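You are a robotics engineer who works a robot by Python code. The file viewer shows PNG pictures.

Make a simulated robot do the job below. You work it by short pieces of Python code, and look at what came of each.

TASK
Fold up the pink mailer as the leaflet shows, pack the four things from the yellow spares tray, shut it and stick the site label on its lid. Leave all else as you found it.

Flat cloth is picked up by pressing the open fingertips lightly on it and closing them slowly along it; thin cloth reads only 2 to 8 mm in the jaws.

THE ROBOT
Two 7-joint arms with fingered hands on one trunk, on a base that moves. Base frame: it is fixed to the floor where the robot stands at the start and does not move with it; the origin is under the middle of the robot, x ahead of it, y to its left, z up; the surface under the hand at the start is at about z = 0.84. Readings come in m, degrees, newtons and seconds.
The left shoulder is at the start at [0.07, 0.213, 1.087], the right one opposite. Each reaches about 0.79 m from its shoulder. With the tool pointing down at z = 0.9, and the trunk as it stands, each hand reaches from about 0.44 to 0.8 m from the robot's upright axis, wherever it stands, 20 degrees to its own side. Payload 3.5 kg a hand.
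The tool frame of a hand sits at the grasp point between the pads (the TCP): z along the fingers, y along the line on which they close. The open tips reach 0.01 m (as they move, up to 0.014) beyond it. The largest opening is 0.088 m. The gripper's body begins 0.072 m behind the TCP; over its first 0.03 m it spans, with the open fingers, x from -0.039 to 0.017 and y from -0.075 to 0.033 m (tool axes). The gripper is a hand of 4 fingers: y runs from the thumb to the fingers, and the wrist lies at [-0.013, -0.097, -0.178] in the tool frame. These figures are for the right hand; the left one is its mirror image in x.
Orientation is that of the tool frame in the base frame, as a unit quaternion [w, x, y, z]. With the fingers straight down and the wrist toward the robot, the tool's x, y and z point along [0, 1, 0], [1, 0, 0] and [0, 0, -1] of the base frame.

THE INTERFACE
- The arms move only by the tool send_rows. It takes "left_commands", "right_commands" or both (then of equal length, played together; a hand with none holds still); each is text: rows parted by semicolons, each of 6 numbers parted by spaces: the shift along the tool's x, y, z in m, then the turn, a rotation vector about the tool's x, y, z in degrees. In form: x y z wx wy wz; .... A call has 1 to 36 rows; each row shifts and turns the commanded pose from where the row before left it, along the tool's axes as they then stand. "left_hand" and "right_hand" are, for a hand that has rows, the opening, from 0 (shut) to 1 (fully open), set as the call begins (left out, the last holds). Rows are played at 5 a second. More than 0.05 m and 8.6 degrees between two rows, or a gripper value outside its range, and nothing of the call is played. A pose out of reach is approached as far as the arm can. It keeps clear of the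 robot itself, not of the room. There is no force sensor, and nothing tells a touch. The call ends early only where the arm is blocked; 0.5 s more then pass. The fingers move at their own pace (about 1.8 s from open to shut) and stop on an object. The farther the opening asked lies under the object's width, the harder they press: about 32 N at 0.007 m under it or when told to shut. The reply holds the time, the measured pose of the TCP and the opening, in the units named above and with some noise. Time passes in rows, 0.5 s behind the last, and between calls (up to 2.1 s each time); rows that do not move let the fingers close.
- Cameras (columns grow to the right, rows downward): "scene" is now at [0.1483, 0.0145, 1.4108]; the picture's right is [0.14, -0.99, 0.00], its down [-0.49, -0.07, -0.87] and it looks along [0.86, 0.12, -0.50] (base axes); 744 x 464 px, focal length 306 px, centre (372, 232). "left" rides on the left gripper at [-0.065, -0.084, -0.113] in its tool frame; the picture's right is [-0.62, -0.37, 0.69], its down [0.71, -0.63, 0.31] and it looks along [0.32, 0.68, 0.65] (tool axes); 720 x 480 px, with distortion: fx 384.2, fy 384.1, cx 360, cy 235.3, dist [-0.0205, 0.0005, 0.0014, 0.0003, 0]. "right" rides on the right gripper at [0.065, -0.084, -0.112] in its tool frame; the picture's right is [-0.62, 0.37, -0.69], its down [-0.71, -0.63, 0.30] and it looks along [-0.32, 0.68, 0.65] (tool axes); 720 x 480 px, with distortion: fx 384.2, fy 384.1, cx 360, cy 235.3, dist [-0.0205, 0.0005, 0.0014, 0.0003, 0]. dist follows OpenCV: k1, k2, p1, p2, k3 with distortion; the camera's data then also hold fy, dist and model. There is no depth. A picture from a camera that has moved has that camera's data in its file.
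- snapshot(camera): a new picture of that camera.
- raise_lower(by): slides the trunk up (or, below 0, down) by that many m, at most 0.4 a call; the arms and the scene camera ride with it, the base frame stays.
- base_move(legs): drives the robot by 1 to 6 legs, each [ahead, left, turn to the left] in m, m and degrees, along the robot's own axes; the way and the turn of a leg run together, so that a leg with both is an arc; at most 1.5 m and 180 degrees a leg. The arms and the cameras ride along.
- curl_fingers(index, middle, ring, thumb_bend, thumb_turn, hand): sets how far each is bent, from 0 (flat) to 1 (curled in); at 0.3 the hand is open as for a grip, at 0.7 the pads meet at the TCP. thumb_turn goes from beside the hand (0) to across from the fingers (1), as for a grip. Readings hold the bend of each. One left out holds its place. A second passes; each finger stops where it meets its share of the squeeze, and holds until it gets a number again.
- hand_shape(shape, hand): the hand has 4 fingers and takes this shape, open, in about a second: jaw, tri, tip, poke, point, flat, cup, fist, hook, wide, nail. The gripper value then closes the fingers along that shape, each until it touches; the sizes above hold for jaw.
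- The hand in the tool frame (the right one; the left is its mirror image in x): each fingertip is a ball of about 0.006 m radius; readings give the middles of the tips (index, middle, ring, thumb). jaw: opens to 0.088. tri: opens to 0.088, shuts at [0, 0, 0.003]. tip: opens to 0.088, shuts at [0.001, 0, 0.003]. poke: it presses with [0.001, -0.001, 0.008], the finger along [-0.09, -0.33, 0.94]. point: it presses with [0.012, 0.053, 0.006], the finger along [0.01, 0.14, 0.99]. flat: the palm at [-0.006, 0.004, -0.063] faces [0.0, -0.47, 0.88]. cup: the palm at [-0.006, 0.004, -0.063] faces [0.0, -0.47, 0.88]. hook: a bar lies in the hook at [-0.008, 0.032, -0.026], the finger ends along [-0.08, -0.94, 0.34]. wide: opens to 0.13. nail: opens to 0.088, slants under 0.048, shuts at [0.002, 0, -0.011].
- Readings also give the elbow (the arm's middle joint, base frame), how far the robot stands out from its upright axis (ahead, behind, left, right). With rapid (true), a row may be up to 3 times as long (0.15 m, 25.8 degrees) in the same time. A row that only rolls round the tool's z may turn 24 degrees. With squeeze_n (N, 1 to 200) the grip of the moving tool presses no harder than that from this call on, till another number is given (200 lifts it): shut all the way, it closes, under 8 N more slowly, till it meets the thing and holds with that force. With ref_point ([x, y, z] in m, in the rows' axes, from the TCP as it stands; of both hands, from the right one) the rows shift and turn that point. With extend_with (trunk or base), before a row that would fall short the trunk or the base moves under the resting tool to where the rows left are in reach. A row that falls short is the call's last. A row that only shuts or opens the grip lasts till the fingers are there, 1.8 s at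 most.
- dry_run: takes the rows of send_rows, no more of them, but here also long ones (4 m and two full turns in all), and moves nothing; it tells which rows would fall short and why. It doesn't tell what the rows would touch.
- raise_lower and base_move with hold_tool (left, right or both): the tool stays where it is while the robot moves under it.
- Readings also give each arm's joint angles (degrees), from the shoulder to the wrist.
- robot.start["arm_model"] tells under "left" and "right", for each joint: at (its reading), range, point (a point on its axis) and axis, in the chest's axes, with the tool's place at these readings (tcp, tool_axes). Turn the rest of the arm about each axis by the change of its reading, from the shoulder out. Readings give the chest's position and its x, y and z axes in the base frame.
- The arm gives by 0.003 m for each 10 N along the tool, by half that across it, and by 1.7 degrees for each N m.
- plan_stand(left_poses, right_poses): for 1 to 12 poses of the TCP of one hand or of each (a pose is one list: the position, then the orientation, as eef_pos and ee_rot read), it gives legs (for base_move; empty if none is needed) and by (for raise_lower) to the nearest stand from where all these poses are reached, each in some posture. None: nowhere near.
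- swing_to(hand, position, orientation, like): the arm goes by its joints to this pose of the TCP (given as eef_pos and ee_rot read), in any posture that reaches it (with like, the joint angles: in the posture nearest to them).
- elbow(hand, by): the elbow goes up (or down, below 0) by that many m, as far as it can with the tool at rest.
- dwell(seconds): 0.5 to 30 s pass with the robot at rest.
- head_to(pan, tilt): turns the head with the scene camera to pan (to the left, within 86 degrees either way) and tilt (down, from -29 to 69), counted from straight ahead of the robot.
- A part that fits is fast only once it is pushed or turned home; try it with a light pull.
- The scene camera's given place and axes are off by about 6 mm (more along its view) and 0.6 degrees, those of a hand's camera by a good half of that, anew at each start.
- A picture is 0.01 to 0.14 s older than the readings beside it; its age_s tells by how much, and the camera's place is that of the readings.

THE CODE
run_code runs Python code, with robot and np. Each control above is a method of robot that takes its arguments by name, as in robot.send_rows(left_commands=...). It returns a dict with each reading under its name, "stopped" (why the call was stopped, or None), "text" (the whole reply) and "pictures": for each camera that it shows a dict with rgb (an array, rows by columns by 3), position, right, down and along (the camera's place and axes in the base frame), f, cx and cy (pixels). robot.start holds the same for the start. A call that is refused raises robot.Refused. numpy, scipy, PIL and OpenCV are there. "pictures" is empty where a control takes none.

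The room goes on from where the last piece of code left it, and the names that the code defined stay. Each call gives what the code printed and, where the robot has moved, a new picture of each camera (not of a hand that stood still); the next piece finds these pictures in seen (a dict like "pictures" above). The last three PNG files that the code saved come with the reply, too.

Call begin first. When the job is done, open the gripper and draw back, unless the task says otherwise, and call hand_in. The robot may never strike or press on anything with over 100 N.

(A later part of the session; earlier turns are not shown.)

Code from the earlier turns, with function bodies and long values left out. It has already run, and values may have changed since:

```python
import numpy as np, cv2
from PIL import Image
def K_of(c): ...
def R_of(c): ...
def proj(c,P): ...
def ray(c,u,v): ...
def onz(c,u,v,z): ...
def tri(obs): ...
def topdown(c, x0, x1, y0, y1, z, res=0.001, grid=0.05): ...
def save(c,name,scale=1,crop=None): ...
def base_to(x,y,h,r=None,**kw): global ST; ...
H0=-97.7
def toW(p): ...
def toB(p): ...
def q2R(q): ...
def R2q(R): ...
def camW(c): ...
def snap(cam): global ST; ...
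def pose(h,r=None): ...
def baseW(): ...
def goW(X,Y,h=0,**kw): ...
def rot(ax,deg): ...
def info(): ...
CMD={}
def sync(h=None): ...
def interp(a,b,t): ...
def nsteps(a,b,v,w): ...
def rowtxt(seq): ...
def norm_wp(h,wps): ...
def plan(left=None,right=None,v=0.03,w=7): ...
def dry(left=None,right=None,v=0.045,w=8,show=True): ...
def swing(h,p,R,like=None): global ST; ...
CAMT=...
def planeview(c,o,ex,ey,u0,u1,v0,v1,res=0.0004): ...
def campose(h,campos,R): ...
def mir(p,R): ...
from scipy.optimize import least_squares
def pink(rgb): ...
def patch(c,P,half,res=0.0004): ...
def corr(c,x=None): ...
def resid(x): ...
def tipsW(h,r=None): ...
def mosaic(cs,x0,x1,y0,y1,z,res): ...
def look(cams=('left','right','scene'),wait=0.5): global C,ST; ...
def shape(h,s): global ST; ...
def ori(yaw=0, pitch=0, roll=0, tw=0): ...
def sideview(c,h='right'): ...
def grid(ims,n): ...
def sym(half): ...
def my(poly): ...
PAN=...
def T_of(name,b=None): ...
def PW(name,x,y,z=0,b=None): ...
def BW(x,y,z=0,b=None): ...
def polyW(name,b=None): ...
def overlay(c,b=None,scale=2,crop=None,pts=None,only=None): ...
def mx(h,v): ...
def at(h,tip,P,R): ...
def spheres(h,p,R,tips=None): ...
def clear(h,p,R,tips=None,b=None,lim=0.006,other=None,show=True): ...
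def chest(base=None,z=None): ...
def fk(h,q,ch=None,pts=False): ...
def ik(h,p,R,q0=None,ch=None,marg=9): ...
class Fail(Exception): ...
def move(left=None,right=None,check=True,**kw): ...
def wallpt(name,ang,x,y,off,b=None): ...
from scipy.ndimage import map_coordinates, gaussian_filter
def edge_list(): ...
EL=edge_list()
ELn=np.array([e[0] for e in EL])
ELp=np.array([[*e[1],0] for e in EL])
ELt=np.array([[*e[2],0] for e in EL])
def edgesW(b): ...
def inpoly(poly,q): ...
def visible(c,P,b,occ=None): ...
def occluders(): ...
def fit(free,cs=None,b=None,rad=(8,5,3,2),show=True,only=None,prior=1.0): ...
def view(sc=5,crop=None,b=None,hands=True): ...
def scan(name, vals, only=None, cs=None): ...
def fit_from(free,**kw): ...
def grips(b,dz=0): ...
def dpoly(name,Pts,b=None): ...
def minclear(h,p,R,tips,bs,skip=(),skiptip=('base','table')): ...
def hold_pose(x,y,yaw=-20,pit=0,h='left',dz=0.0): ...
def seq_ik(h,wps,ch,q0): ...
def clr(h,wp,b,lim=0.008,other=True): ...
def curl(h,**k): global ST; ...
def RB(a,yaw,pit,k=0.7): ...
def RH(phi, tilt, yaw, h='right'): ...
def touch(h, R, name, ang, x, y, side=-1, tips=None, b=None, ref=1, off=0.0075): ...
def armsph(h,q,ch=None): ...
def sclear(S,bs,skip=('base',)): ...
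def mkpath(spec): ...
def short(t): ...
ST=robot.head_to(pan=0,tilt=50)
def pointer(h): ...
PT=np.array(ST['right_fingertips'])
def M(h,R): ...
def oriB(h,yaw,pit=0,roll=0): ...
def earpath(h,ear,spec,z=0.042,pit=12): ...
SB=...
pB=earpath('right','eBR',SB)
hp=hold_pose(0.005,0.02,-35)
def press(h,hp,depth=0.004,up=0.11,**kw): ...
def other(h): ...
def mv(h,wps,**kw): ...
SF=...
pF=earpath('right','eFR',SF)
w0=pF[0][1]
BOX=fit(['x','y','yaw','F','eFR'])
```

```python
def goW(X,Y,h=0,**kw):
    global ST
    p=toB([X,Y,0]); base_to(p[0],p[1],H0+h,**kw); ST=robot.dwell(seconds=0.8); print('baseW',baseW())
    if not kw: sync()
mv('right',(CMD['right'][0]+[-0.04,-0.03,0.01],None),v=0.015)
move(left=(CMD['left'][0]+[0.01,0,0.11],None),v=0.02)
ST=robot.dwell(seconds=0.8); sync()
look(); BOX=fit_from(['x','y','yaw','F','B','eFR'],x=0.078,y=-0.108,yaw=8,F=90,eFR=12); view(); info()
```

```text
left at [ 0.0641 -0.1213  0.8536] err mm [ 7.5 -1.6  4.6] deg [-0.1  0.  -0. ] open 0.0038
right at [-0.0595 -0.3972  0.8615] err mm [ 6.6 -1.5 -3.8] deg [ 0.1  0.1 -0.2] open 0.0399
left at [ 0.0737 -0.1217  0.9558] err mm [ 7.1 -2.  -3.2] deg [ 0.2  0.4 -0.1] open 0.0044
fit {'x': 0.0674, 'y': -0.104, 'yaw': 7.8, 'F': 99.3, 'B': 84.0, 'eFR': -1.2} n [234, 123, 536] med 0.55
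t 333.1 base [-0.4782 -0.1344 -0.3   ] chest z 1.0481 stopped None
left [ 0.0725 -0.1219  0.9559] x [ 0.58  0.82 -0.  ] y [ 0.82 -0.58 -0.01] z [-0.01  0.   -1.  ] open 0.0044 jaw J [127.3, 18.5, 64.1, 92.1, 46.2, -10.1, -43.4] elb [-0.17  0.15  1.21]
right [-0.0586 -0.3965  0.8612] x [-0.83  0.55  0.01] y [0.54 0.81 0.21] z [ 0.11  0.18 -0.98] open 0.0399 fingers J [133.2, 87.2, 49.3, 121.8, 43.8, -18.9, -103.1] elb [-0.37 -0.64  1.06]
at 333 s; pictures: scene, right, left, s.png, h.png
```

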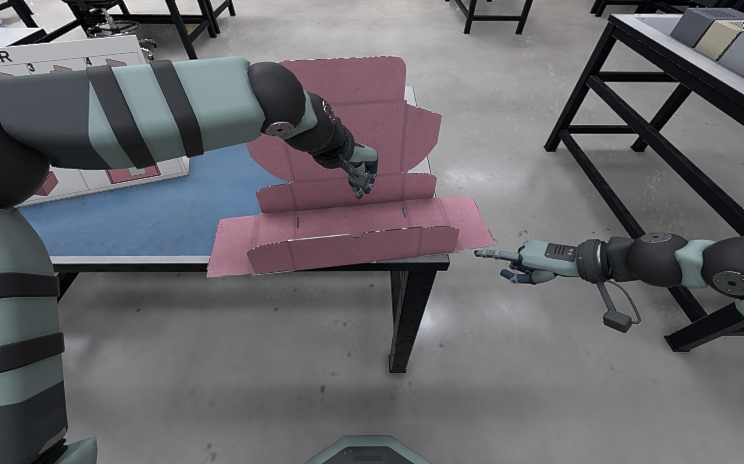

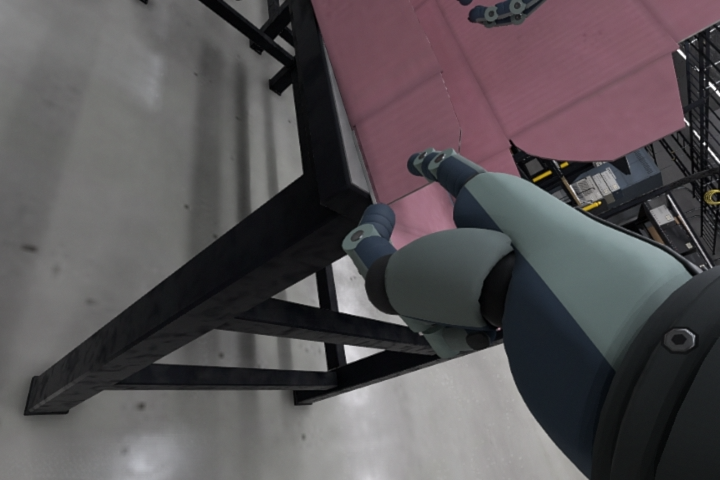

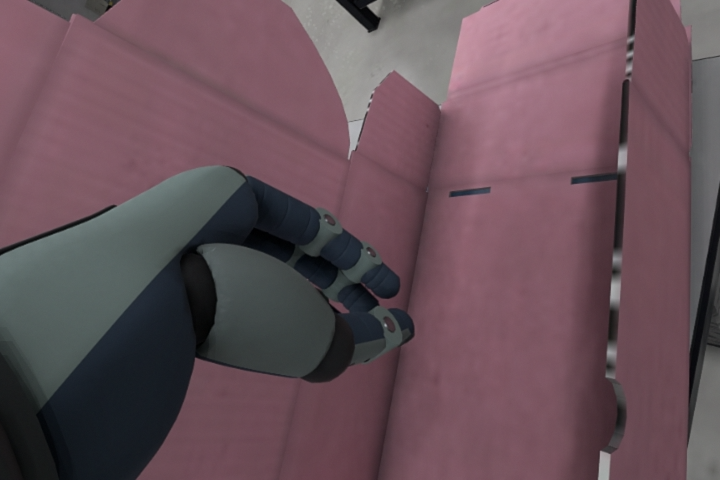

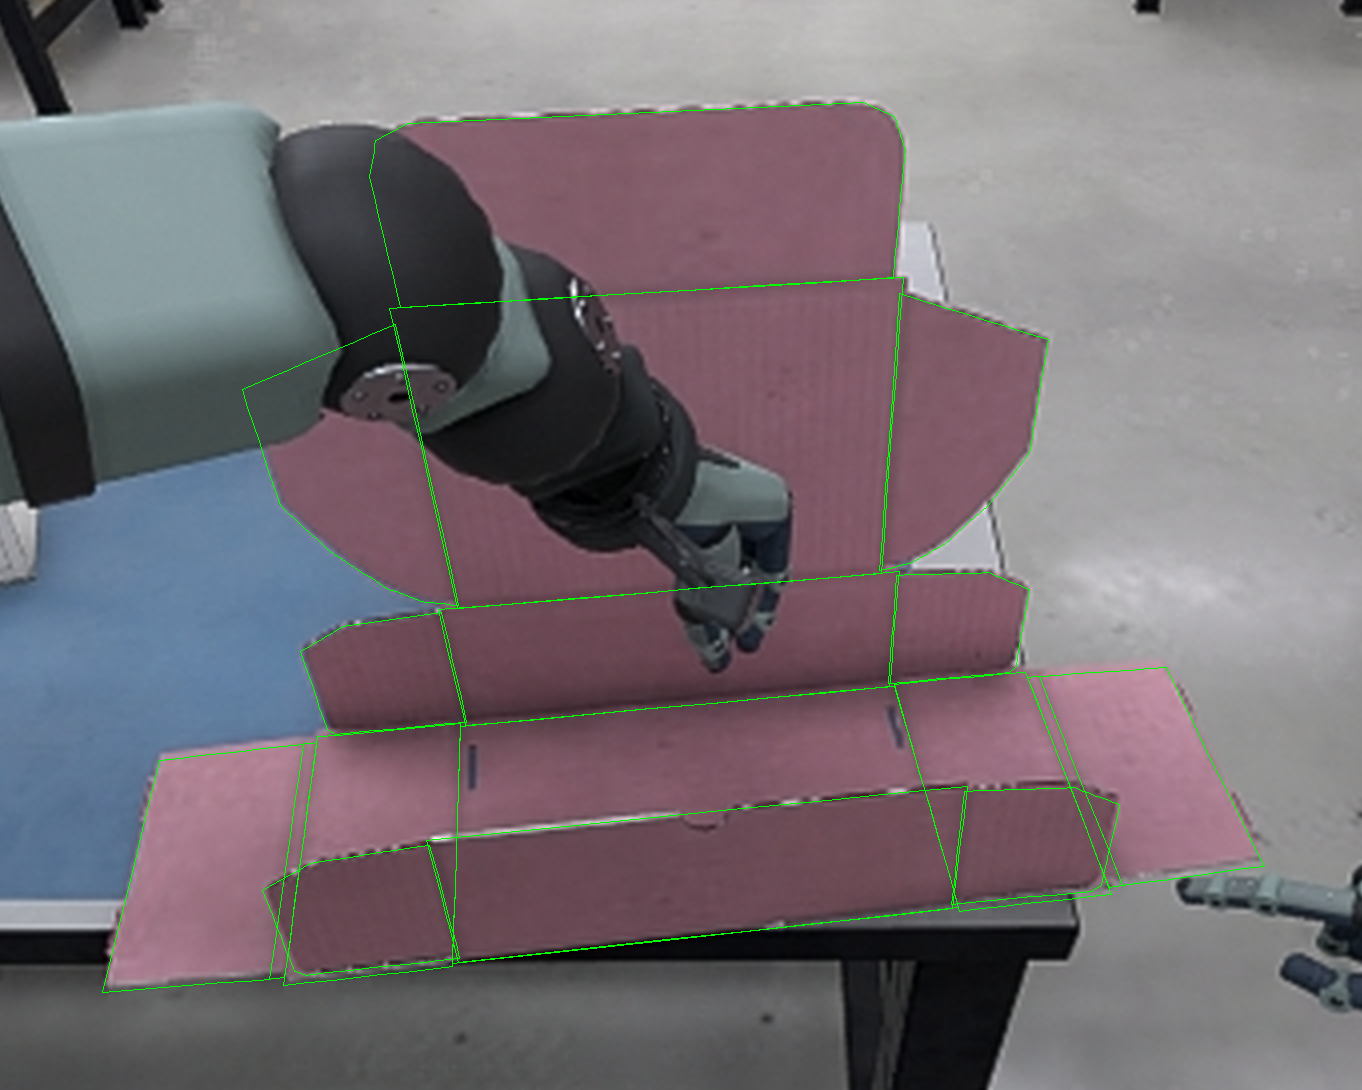

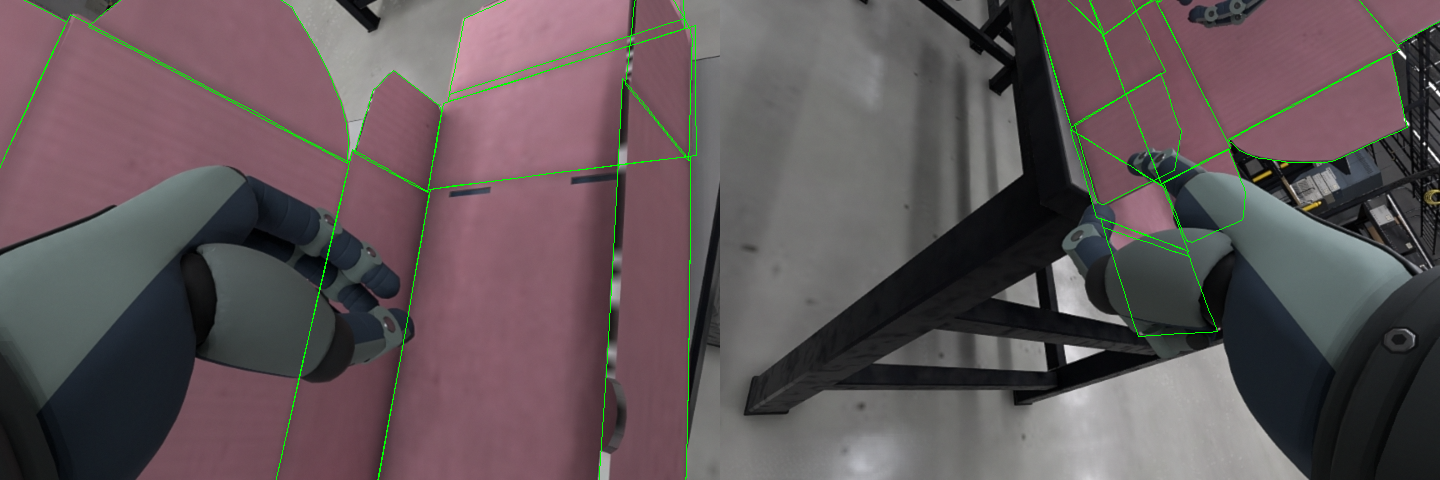

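```python
def aim(h,target,dist,R,uv=(-0.35,-0.1)):
    u=uv[0] if h=='right' else -uv[0]
    d=R@(CAMT[h][1].T@np.array([u,uv[1],1])); d/=np.linalg.norm(d); return campose(h,np.array(target)-d*dist,R)
def upright(c,target,fov=50,size=(900,600)):
    # virtual level camera looking at target
    a=np.array(target)-c['position']; a/=np.linalg.norm(a); r=np.cross(a,[0,0,1.]); r/=np.linalg.norm(r); d=np.cross(a,r)
    f=size[0]/2/np.tan(np.radians(fov/2)); U,V=np.meshgrid(np.arange(size[0])-size[0]/2,np.arange(size[1])-size[1]/2)
    P=c['position']+a+(U.reshape(-1,1)*r+V.reshape(-1,1)*d)/f; u=proj(c,P).astype(np.float32)
    rgb=cv2.remap(c['rgb'],u[:,0].reshape(U.shape),u[:,1].reshape(U.shape),cv2.INTER_CUBIC)
    return dict(rgb=rgb,position=c['position'],right=r,down=d,along=a,f=f,cx=size[0]/2,cy=size[1]/2,name='v')
def bright(rgb,g=0.7): return (255*(rgb/255.)**g).astype(np.uint8)
tg=BW(-0.07,-0.17,0.005)
w=aim('right',tg,0.24,oriB('right',55,32)); print(w[0],clr('right',w,BOX,0.02,False))
w=(w[0],w[1]); print(short(dry(right=[(CMD['right'][0]+[0,-0.05,0.04],None),w],show=False)['text']))
```

```text
[ 0.0308 -0.3892  0.8905] {}
every row is in reach
at 333 s; pictures: scene
```

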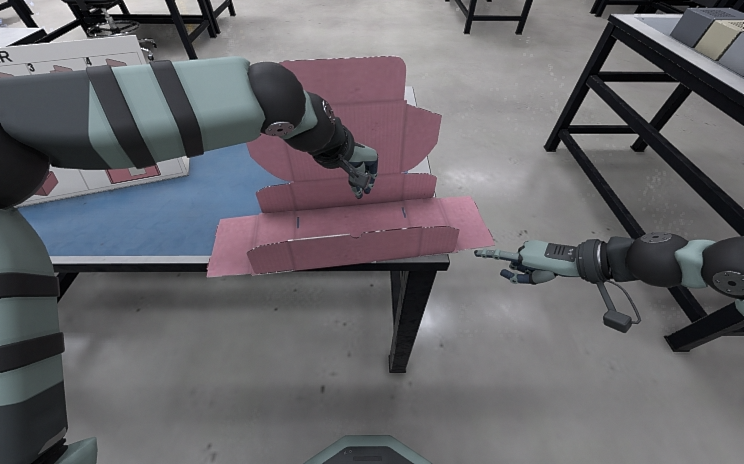

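```python
w=aim('right',tg,0.19,oriB('right',62,32)); print(w[0],clr('right',w,BOX,0.02,False))
move(right=[(CMD['right'][0]+[0,-0.05,0.05],None),w]); look()
v=upright(C['right'],BW(-0.06,-0.17,0.025),45,(1200,800)); Image.fromarray(bright(v['rgb'])).save('a.png'); print(v['position'])
```

```text
[ 0.0611 -0.3444  0.8713] {}
right at [ 0.0578 -0.3439  0.8729] err mm [-3.3  0.6  1.6] deg [-0.2  0.4  0.4] open 0.0399
[-0.0511 -0.453   0.9286]
at 336 s; pictures: scene, right, a.png
```

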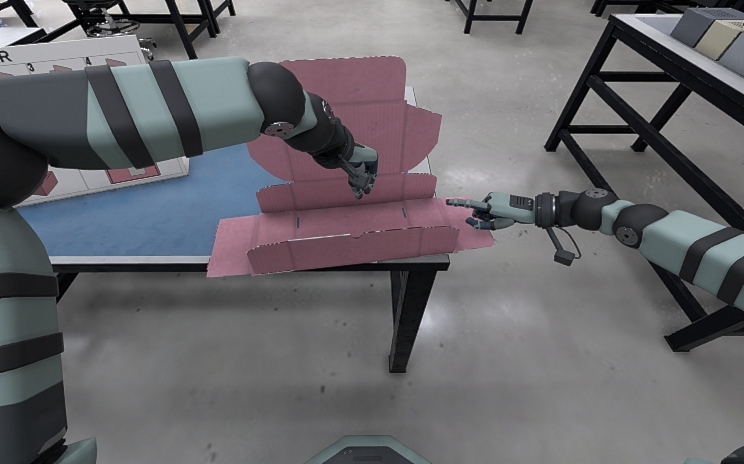

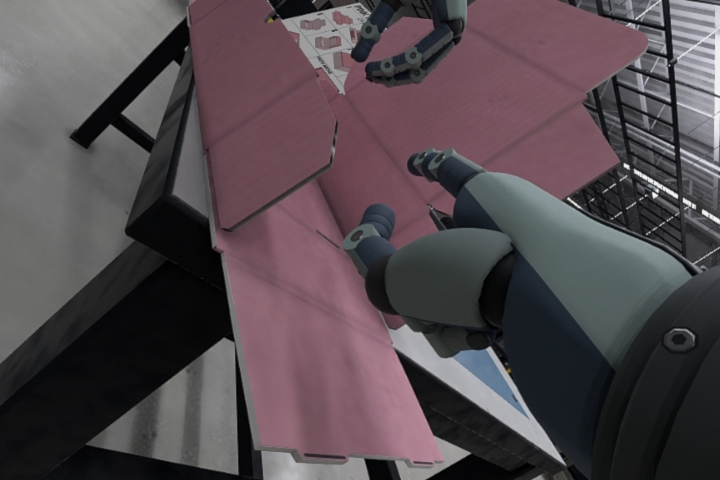

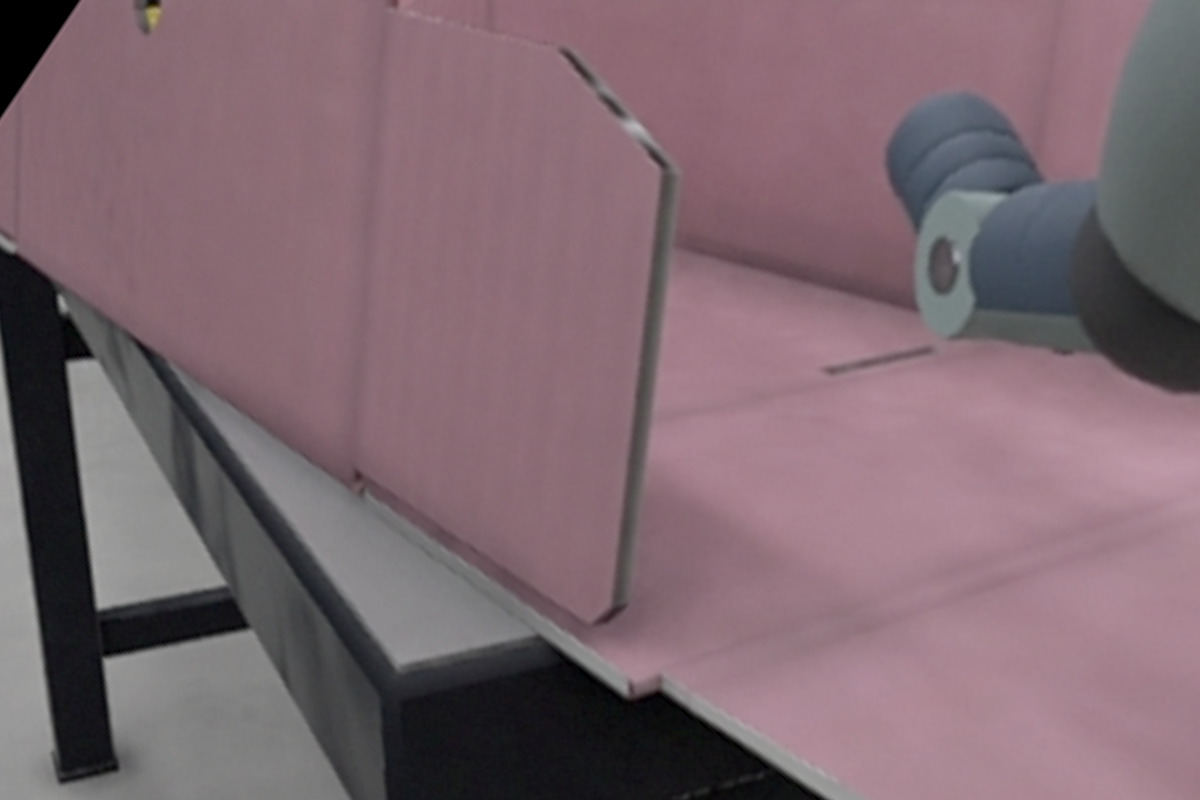

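```python
def wide_hold(h,x,y,yaw=70,pit=0):
    R=oriB(h,yaw,pit); return at(h,(-0.005,0,0.002),BW(x,y,0.0065),R)
move(right=(CMD['right'][0]+[0.0,-0.01,0.05],None))
hp=wide_hold('left',0.005,0.015,70)
move(left=(hp[0]+[0,0,0.11],hp[1]),lh=1.0); print(clr('left',hp,BOX,0.015))
move(left=(hp[0]+[0,0,0.012],hp[1]),v=0.02); move(left=(hp[0]+[0,0,-0.006],hp[1]),v=0.005); print(tipsW('left')[:,2],ST['left_bend'])
R=oriB('right',85,5)
def fpt(a): return at('right',PT[0],wallpt('F',a,-0.0785-0.062,-0.108,0.008),R)
wp=[(fpt(112)[0]+[0.01,-0.10,0.01],R),(fpt(112)[0]+[0.01,0,0],R),fpt(100),fpt(85),fpt(68)]
for w,a in zip(wp,(99,99,99,85,68)): print(clr('right',w,{**BOX,'F':a},0.008))
print(short(dry(right=wp,show=False)['text']))
```

```text
right at [ 0.0608 -0.3551  0.9215] err mm [-0.3 -0.6  0.2] deg [-0.3  0.5  0.1] open 0.0399
left at [ 0.0649 -0.089   0.9629] err mm [-1.   1.8  0.4] deg [-0.2 -0.2  0.1] open 0.078
{'f0/base': -3, 'f1/base': -2, 'f2/base': 2, 'thumb/base': -1, 'f0/table': -1, 'f1/table': 0, 'f2/table': 4, 'thumb/table': 1}
left at [ 0.0672 -0.0915  0.8659] err mm [ 1.3 -0.7  1.4] deg [-0.1 -0.2  0.3] open 0.0819
left at [ 0.0666 -0.0908  0.8512] err mm [ 0.7 -0.   4.7] deg [-0.7 -0.8  0.1] open 0.0814
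[0.8496 0.8496 0.8525 0.8489] [0.32, 0.3, 0.3, 0.34, 0.97]
{}
{}
{'f0/F': -1, 'f0/eFR': 1, 'thumb/eFR': -7}
{'f0/F': 2, 'f0/eFR': 4, 'thumb/eFR': -7}
{'f0/F': 4, 'f0/eFR': 8, 'thumb/eFR': -6}
every row is in reach
at 343 s; pictures: scene, right, left
```

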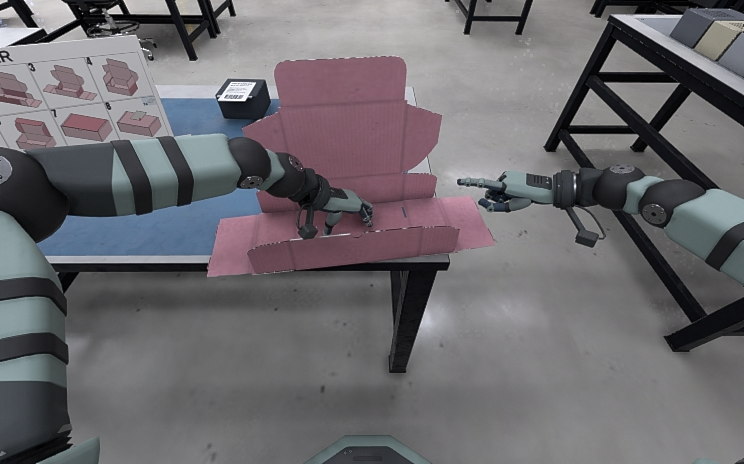

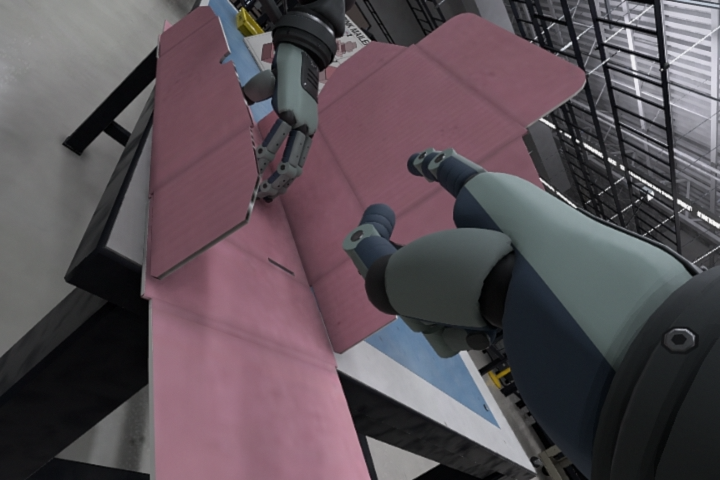

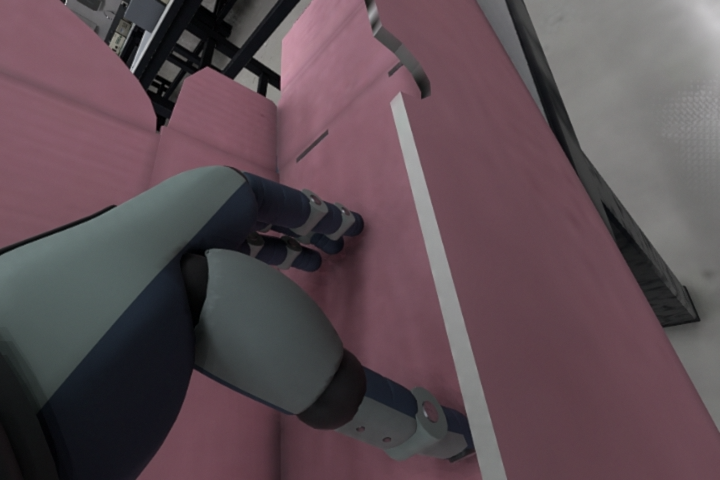

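```python
R=oriB('right',97,5)
wp=[(fpt(112)[0]+[0.012,-0.09,0.01],R),(fpt(112)[0]+[0.008,0,0],R),fpt(100),fpt(85),fpt(70)]
print([clr('right',w,{**BOX,'F':a},0.004) for w,a in zip(wp,(99,99,99,85,70))])
mv('right',wp[:2],v=0.02); mv('right',wp[2:],v=0.006,hold=1); mv('right',wp[3:0:-1],v=0.01)
look(); BOX['F']=scan('F',np.arange(75,105,1),['F','eFL','eFR']); BOX=fit(['x','y','yaw','F','B','eFR']); view(); info()
```

```text
[{}, {}, {'f0/F': 1, 'f0/eFR': 3}, {'f0/F': 2}, {'f0/F': 3}]
left at [ 0.0662 -0.0906  0.8509] err mm [0.3 0.1 4.4] deg [-1.  -0.7 -0. ] open 0.0864
right at [ 0.0701 -0.2864  0.8773] err mm [-1.9  1.9  0.7] deg [-0.4  0.2  0.2] open 0.0399
left at [ 0.0662 -0.0912  0.8513] err mm [ 0.3 -0.4  4.8] deg [-1.1 -0.9 -0. ] open 0.0803
right at [ 0.0195 -0.2934  0.8832] err mm [-0.6  0.9  0.1] deg [-0.5  0.1 -0. ] open 0.0426
left at [ 0.0664 -0.091   0.8513] err mm [ 0.5 -0.2  4.8] deg [-1.  -0.9  0. ] open 0.0848
right at [ 0.0692 -0.2864  0.8779] err mm [-2.8  1.9  1.3] deg [-0.4  0.   0.2] open 0.0404
fit {'x': 0.0708, 'y': -0.1033, 'yaw': 7.9, 'F': 84.1, 'B': 85.4, 'eFR': -0.5} n [142, 299, 453] med 0.52
t 354.4 base [-0.4783 -0.1344 -0.3   ] chest z 1.0495 stopped None
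left [ 0.0664 -0.091   0.8513] x [0.88 0.47 0.01] y [ 0.47 -0.88  0.02] z [ 0.02 -0.02 -1.  ] open 0.0849 jaw J [114.8, 27.1, 56.6, 92.9, 27.5, -15.0, -76.1] elb [-0.15  0.19  1.15]
right [ 0.0692 -0.2865  0.8779] x [-0.97 -0.26  0.  ] y [-0.26  0.96  0.08] z [-0.02  0.08 -1.  ] open 0.0404 fingers J [117.0, 26.6, 38.9, 67.8, 15.1, -68.6, -115.9] elb [-0.16 -0.46  1.15]
at 354 s; pictures: scene, right, left, s.png, h.png
```

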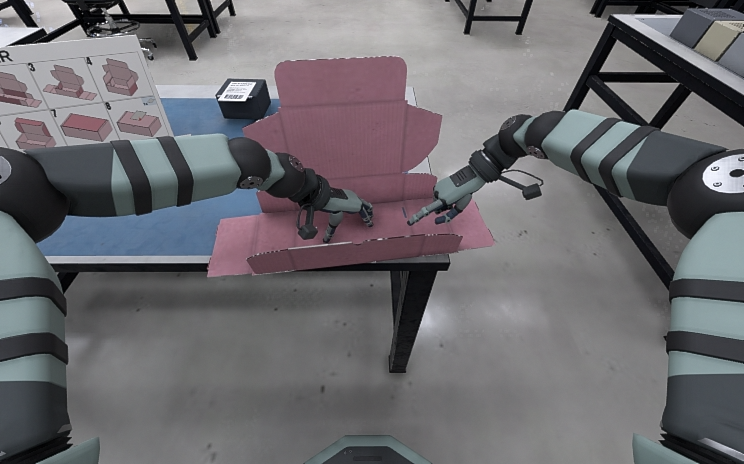

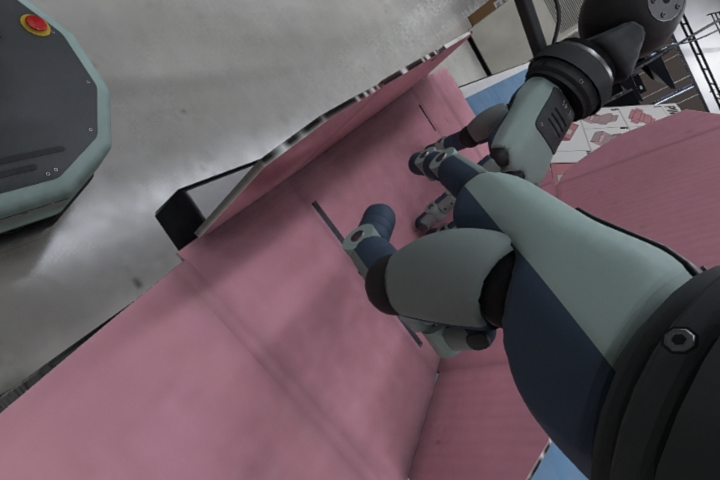

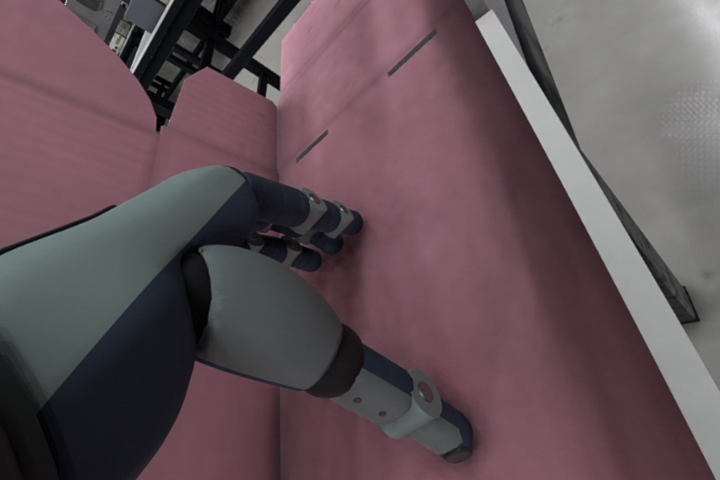

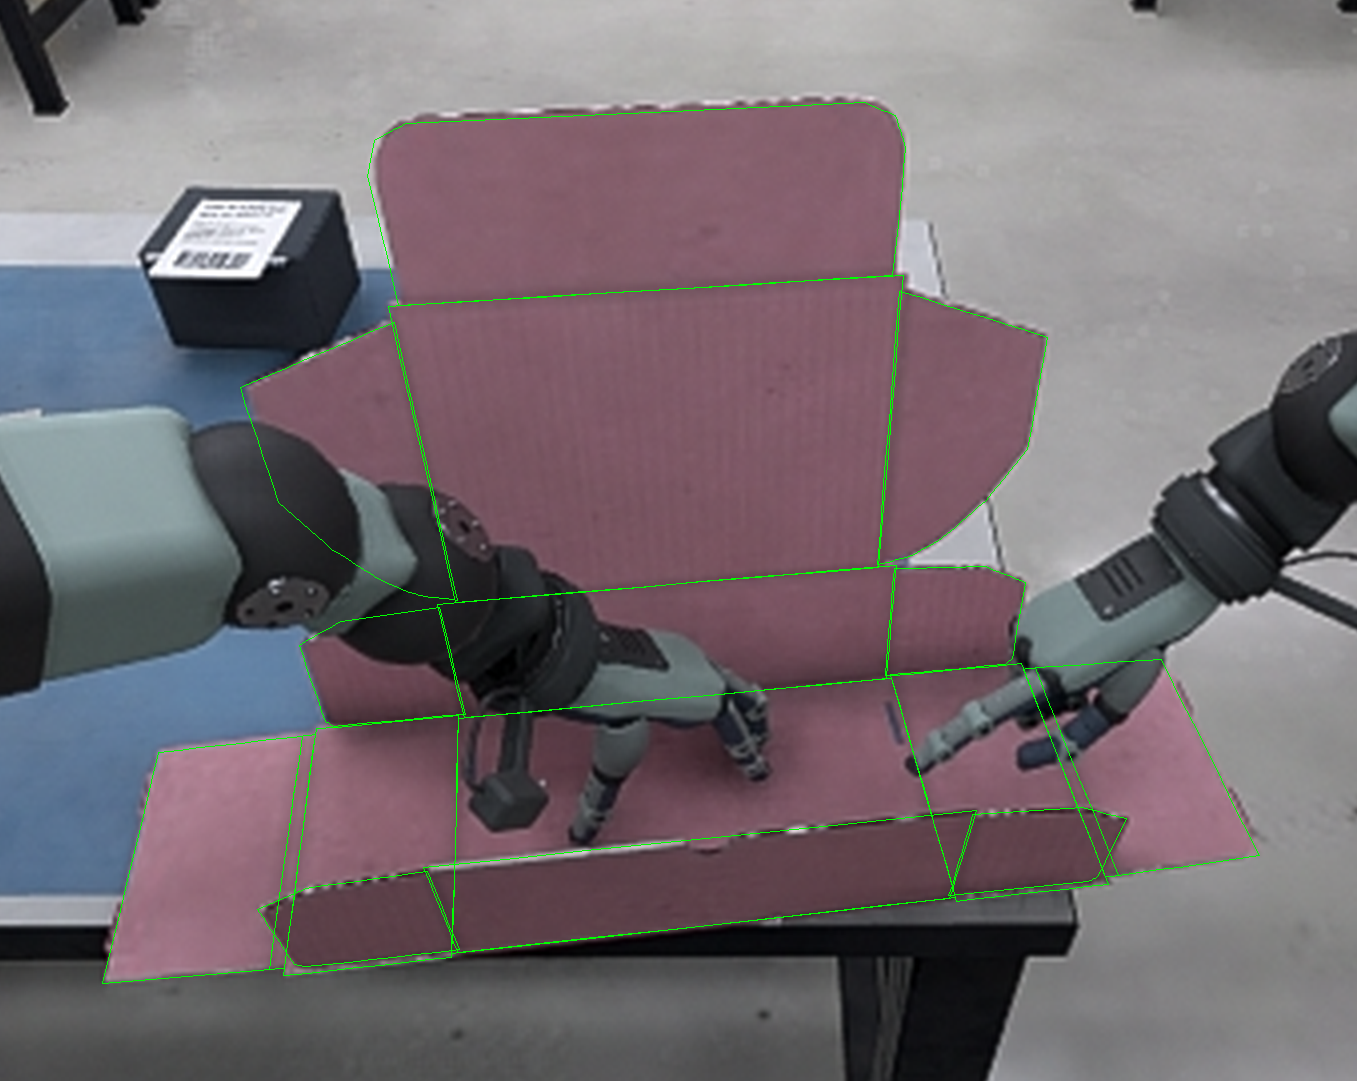

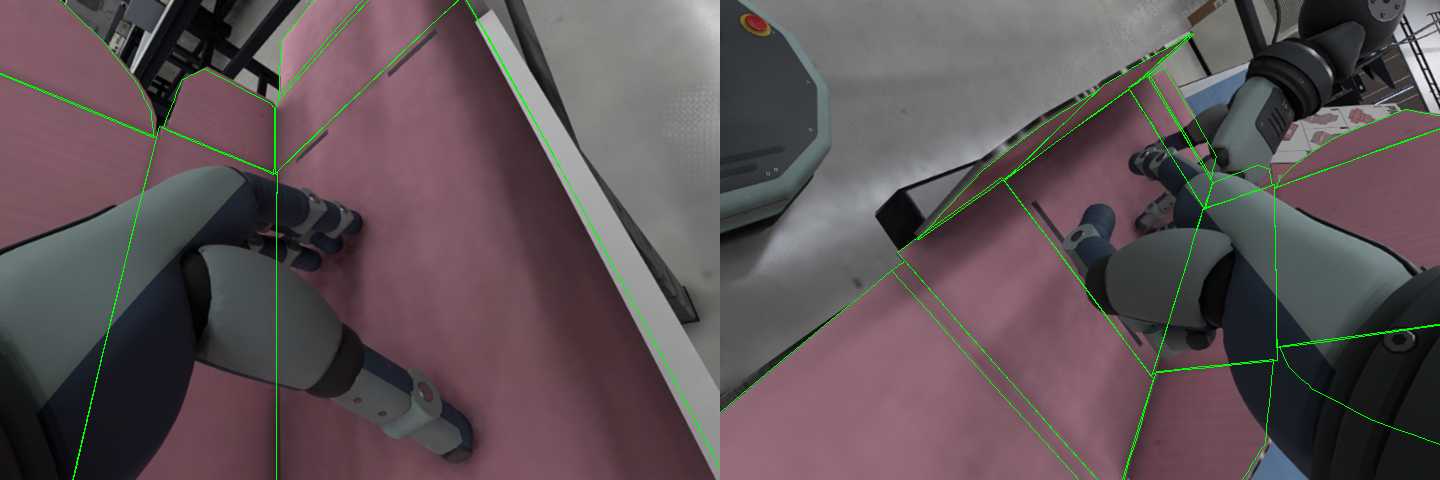

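```python
def earpath(h,ear,spec,pit=3):
    sg=-1 if h=='right' else 1; sx=-1 if ear[1]=='F' else 1
    return [(a,at(h,PT[0],wallpt(ear,a,sx*(0.0785+z),sg*(0.1195+r),-0.008),oriB(h,yw,pit))) for a,r,z,yw in spec]
SF=[(-18,0.062,0.019,50),(0,0.061,0.019,50),(20,0.06,0.021,52),(40,0.058,0.023,55),(60,0.057,0.025,60),(80,0.057,0.026,65),(100,0.057,0.026,70),(118,0.057,0.026,74),(135,0.057,0.026,78)]
pF=earpath('right','eFR',SF); w0=pF[0][1]
print([clr('right',w,{**BOX,'eFR':max(a,0)},0.004) for a,w in pF])
mv('right',[(CMD['right'][0]+[0,-0.08,0.03],None),(w0[0]+[0.02,-0.06,0.08],w0[1]),(w0[0]+[0,-0.02,0.03],w0[1]),w0])
mv('right',[w for a,w in pF[1:5]],v=0.005)
look(); BOX['eFR']=scan('eFR',np.arange(20,70,2)); BOX=fit(['x','y','yaw','F','eFR']); view(); print(ST['right_bend'])
```

```text
[{}, {'f0/eFR': -2}, {'f0/eFR': -3}, {'f0/eFR': -3}, {'f0/eFR': -3}, {'f0/eFR': -2}, {'f0/eFR': -1}, {'f0/eFR': -1}, {'f0/eFR': 0}]
left at [ 0.0666 -0.0911  0.8514] err mm [ 0.7 -0.3  4.9] deg [-1.  -0.9  0.1] open 0.0811
right at [-0.0439 -0.3616  0.8418] err mm [-1.1  1.2  0.9] deg [-0.1  0.1  0.3] open 0.0404
left at [ 0.0666 -0.0911  0.8513] err mm [ 0.7 -0.3  4.8] deg [-1.  -0.9  0.1] open 0.0819
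right at [ 0.036  -0.3345  0.8558] err mm [-1.4  2.2  1.5] deg [-0.1  0.3  0.2] open 0.0432
fit {'x': 0.0681, 'y': -0.104, 'yaw': 8.1, 'F': 91.2, 'eFR': 64.5} n [174, 171, 458] med 0.61
[0.1, 1.0, 1.0, 0.99, 0.87]
at 366 s; pictures: scene, right, s.png, h.png
```

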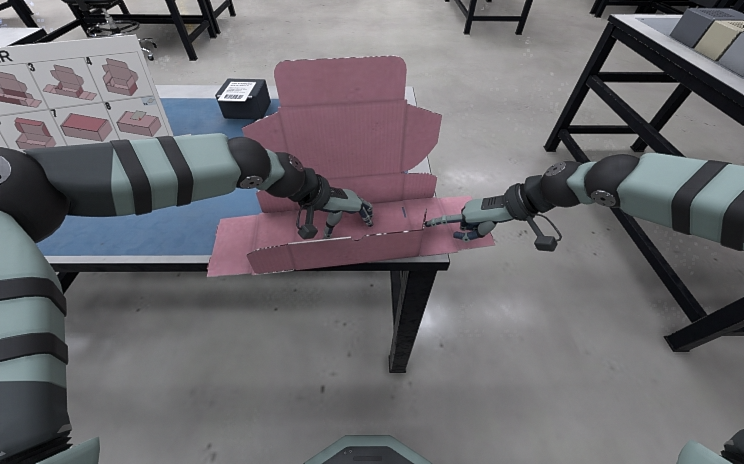

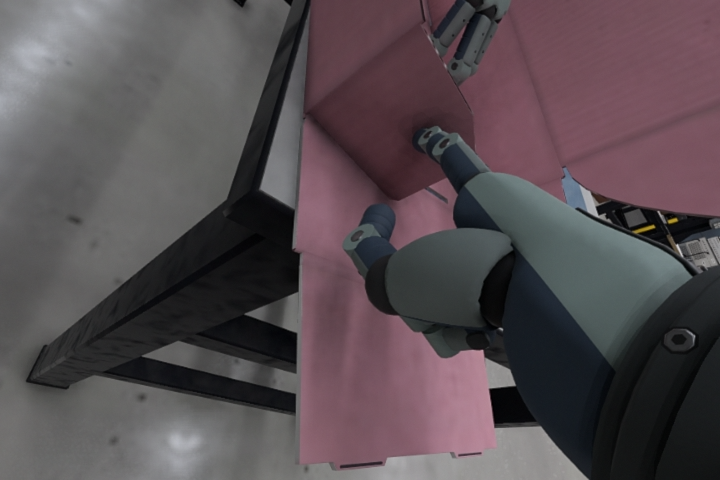

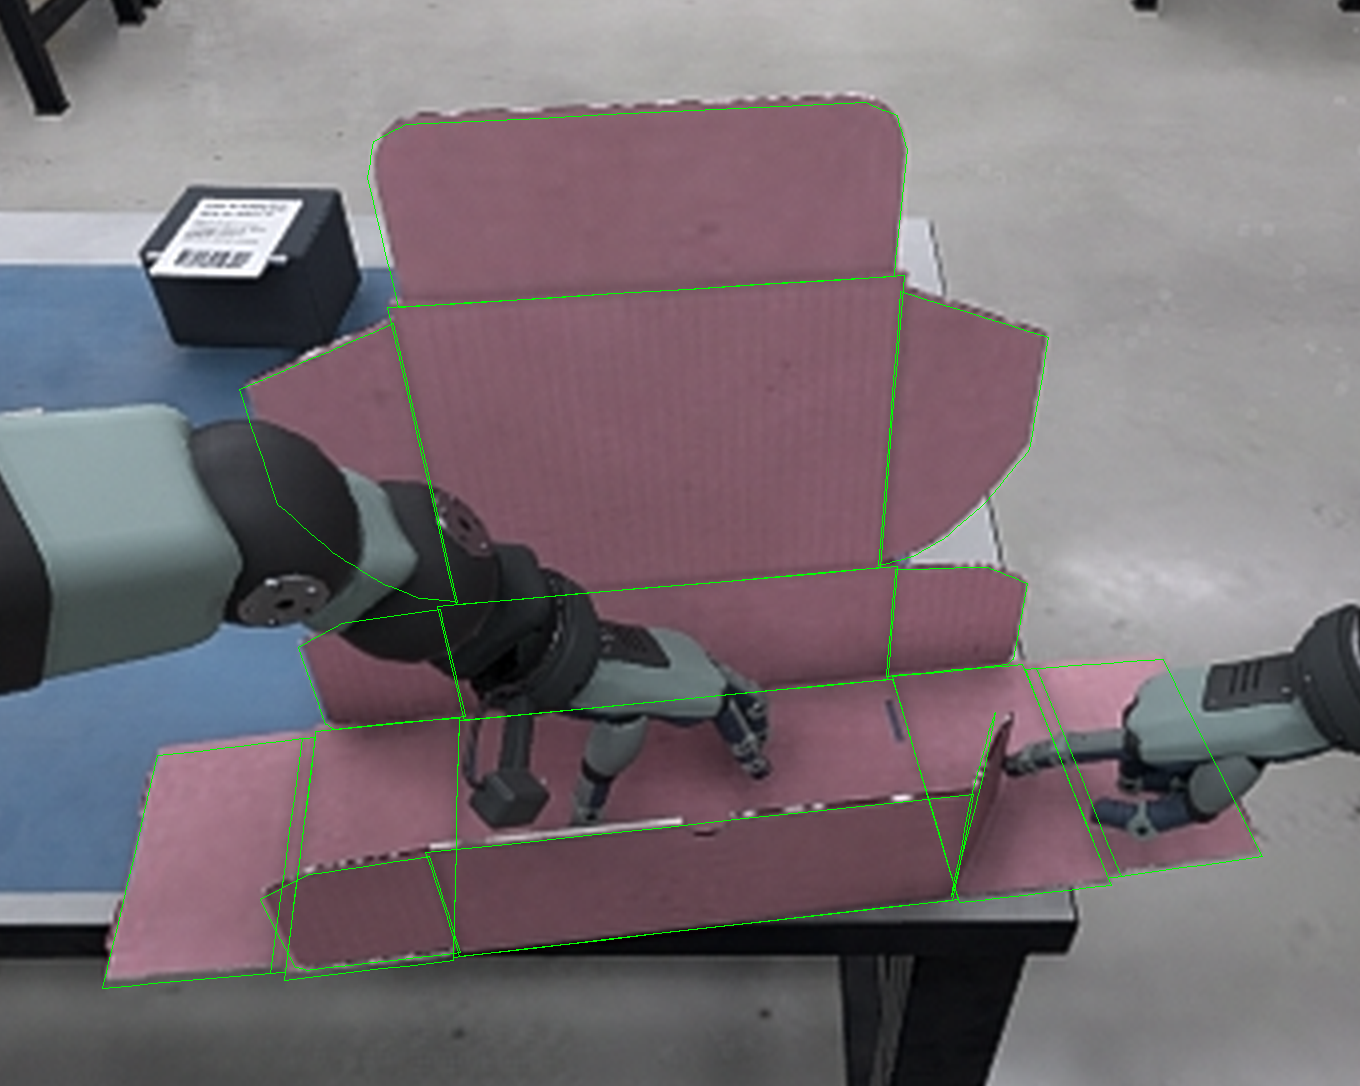

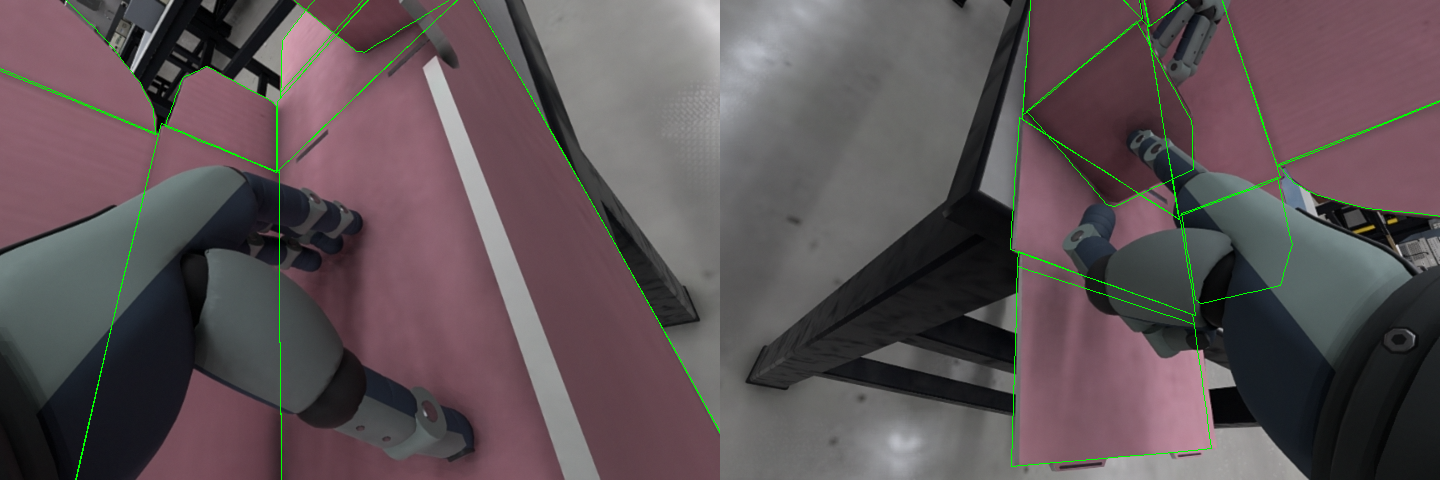

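```python
TH=0.003
def edgesW(b,c=None):
    P=np.zeros((len(EL),3));Tn=P.copy();N=P.copy()
    for n in PAN:
        m=ELn==n
        if m.any(): p,R=T_of(n,b); P[m]=p+ELp[m]@R.T; Tn[m]=ELt[m]@R.T; N[m]=R[:,2]
    edgesW.N=N
    return P,Tn
cen={n:np.mean(PAN[n][3],0) for n in PAN}
ELo=np.array([[-e[2][1],e[2][0]] for e in EL]); sgn=np.sign([(e[1]-cen[e[0]])@o for e,o in zip(EL,ELo)])
for i,e in enumerate(EL):
    if e[0]=='base' and abs(abs(e[1][1])-0.119)<1e-6: sgn[i]*=-1
def fit(free,cs=None,b=None,rad=(8,5,3,2),show=True,only=None,prior=1.0):
    b=dict(b or BOX); cs=cs or list(C.values()); occ=occluders()
    sc=np.array([0.001 if k in'xyz' else 0.5 for k in free]); x=np.array([b[k] for k in free]); x0=x.copy()
    feats=[]
    for c in cs:
        a=gaussian_filter(c['rgb'].astype(np.float32),(0.7,0.7,0)); feats.append((pink(a),np.log(a.mean(-1)+10)))
    for rd in rad:
        P0,Tn=edgesW(b); N=edgesW.N; Out=np.cross(N,Tn)*sgn[:,None]; M=[]
        for c,(pk,lum) in zip(cs,feats):
            sd=np.sign(((c['position']-P0)*N).sum(1))[:,None]*TH/2; P=P0+N*sd
            u=proj(c,P); t=proj(c,P+Tn*0.001)-u; tl=np.linalg.norm(t,axis=1); t/=tl[:,None]+1e-9; nr=np.stack([-t[:,1],t[:,0]],1)
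            do=((proj(c,P+Out*0.001)-u)*nr).sum(1); nr*=np.sign(do)[:,None]
            h,w=pk.shape; ok=visible(c,P,b,occ)&(u[:,0]>3)&(u[:,1]>3)&(u[:,0]<w-4)&(u[:,1]<h-4)&(tl>0.15)&(np.abs(do)>0.05)
            if only: ok&=np.isin(ELn,only)
            idx=np.where(ok)[0]; k=rd*(1 if c['name']=='scene' else 2.5); s=np.arange(-k-1.5,k+1.51,0.5)
            if len(idx)==0: continue
            U=u[idx,None]+nr[idx,None]*s[None,:,None]
            A=map_coordinates(pk,[U[...,1],U[...,0]],order=1,mode='nearest'); Lm=map_coordinates(lum,[U[...,1],U[...,0]],order=1,mode='nearest')
            g=(np.maximum(A[:,:-4]-A[:,4:],0)+0.25*np.abs(Lm[:,4:]-Lm[:,:-4]))*(A[:,:-4]>0.12); ss=s[2:-2]
            j=(g*(1-0.4*np.abs(ss)/(k+1))).argmax(1); gm=g[np.arange(len(idx)),j]; good=gm>0.04
            M.append((c,idx[good],u[idx[good]]+nr[idx[good]]*ss[j[good]][:,None],nr[idx[good]],np.minimum(gm[good]/0.15,1)*(1 if c['name']=='scene' else 0.6),sd[idx[good]]))
        def f(z):
            bb=dict(b); bb.update(zip(free,z*sc)); P,_=edgesW(bb); N=edgesW.N
            return np.concatenate([((proj(c,P[i]+N[i]*sd)-ut)*n).sum(1)*w for c,i,ut,n,w,sd in M]+[(z-x0/sc)*0.03*prior])
        s=least_squares(f,x/sc,loss='cauchy',f_scale=max(0.7,rd/4),max_nfev=12); x=s.x*sc; b.update(zip(free,[float(v) for v in x]))
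    if show: print('fit',{k:round(b[k],4 if k in'xyz' else 1) for k in free},'n',[len(m[1]) for m in M],'med %.2f'%np.median(np.abs(s.fun)))
    return b
BOX['z']=0.8433
BOX=fit(['x','y','z','yaw','F','B','lid','eFR','tuck'],rad=(14,8,5,3,2))
mv('right',[w for a,w in pF[5:]],v=0.006,hold=2)
look(); BOX['eFR']=scan('eFR',np.arange(100,145,2)); BOX=fit(['x','y','yaw','F','eFR'])
mv('right',[w for a,w in pF[7:3:-1]],v=0.01)
look(); BOX['eFR']=scan('eFR',np.arange(60,120,2)); BOX=fit(['x','y','yaw','F','eFR']); view()
```

```text
fit {'x': 0.0694, 'y': -0.1039, 'z': 0.8445, 'yaw': 8.0, 'F': 91.2, 'B': 84.5, 'lid': 0.3, 'eFR': 62.7, 'tuck': 6.9} n [149, 160, 410] med 0.49
left at [ 0.0666 -0.091   0.8515] err mm [ 0.7 -0.2  5. ] deg [-1.  -0.9  0. ] open 0.0799
right at [ 0.0526 -0.269   0.8552] err mm [ 0.3  0.5 -0.2] deg [ 0.1 -0.2  0.1] open 0.0343
fit {'x': 0.0696, 'y': -0.1041, 'yaw': 8.0, 'F': 82.6, 'eFR': 129.7} n [125, 221, 434] med 0.50
left at [ 0.0669 -0.0923  0.8516] err mm [ 1.  -1.5  5.1] deg [-0.9 -0.8  0.1] open 0.087
right at [ 0.0374 -0.3351  0.8559] err mm [0.  1.5 1.6] deg [-0.1  0.3  0.2] open 0.0401
fit {'x': 0.0702, 'y': -0.1036, 'yaw': 7.8, 'F': 83.4, 'eFR': 103.5} n [113, 199, 450] med 0.44
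at 379 s; pictures: scene, right, left, s.png, h.png
```

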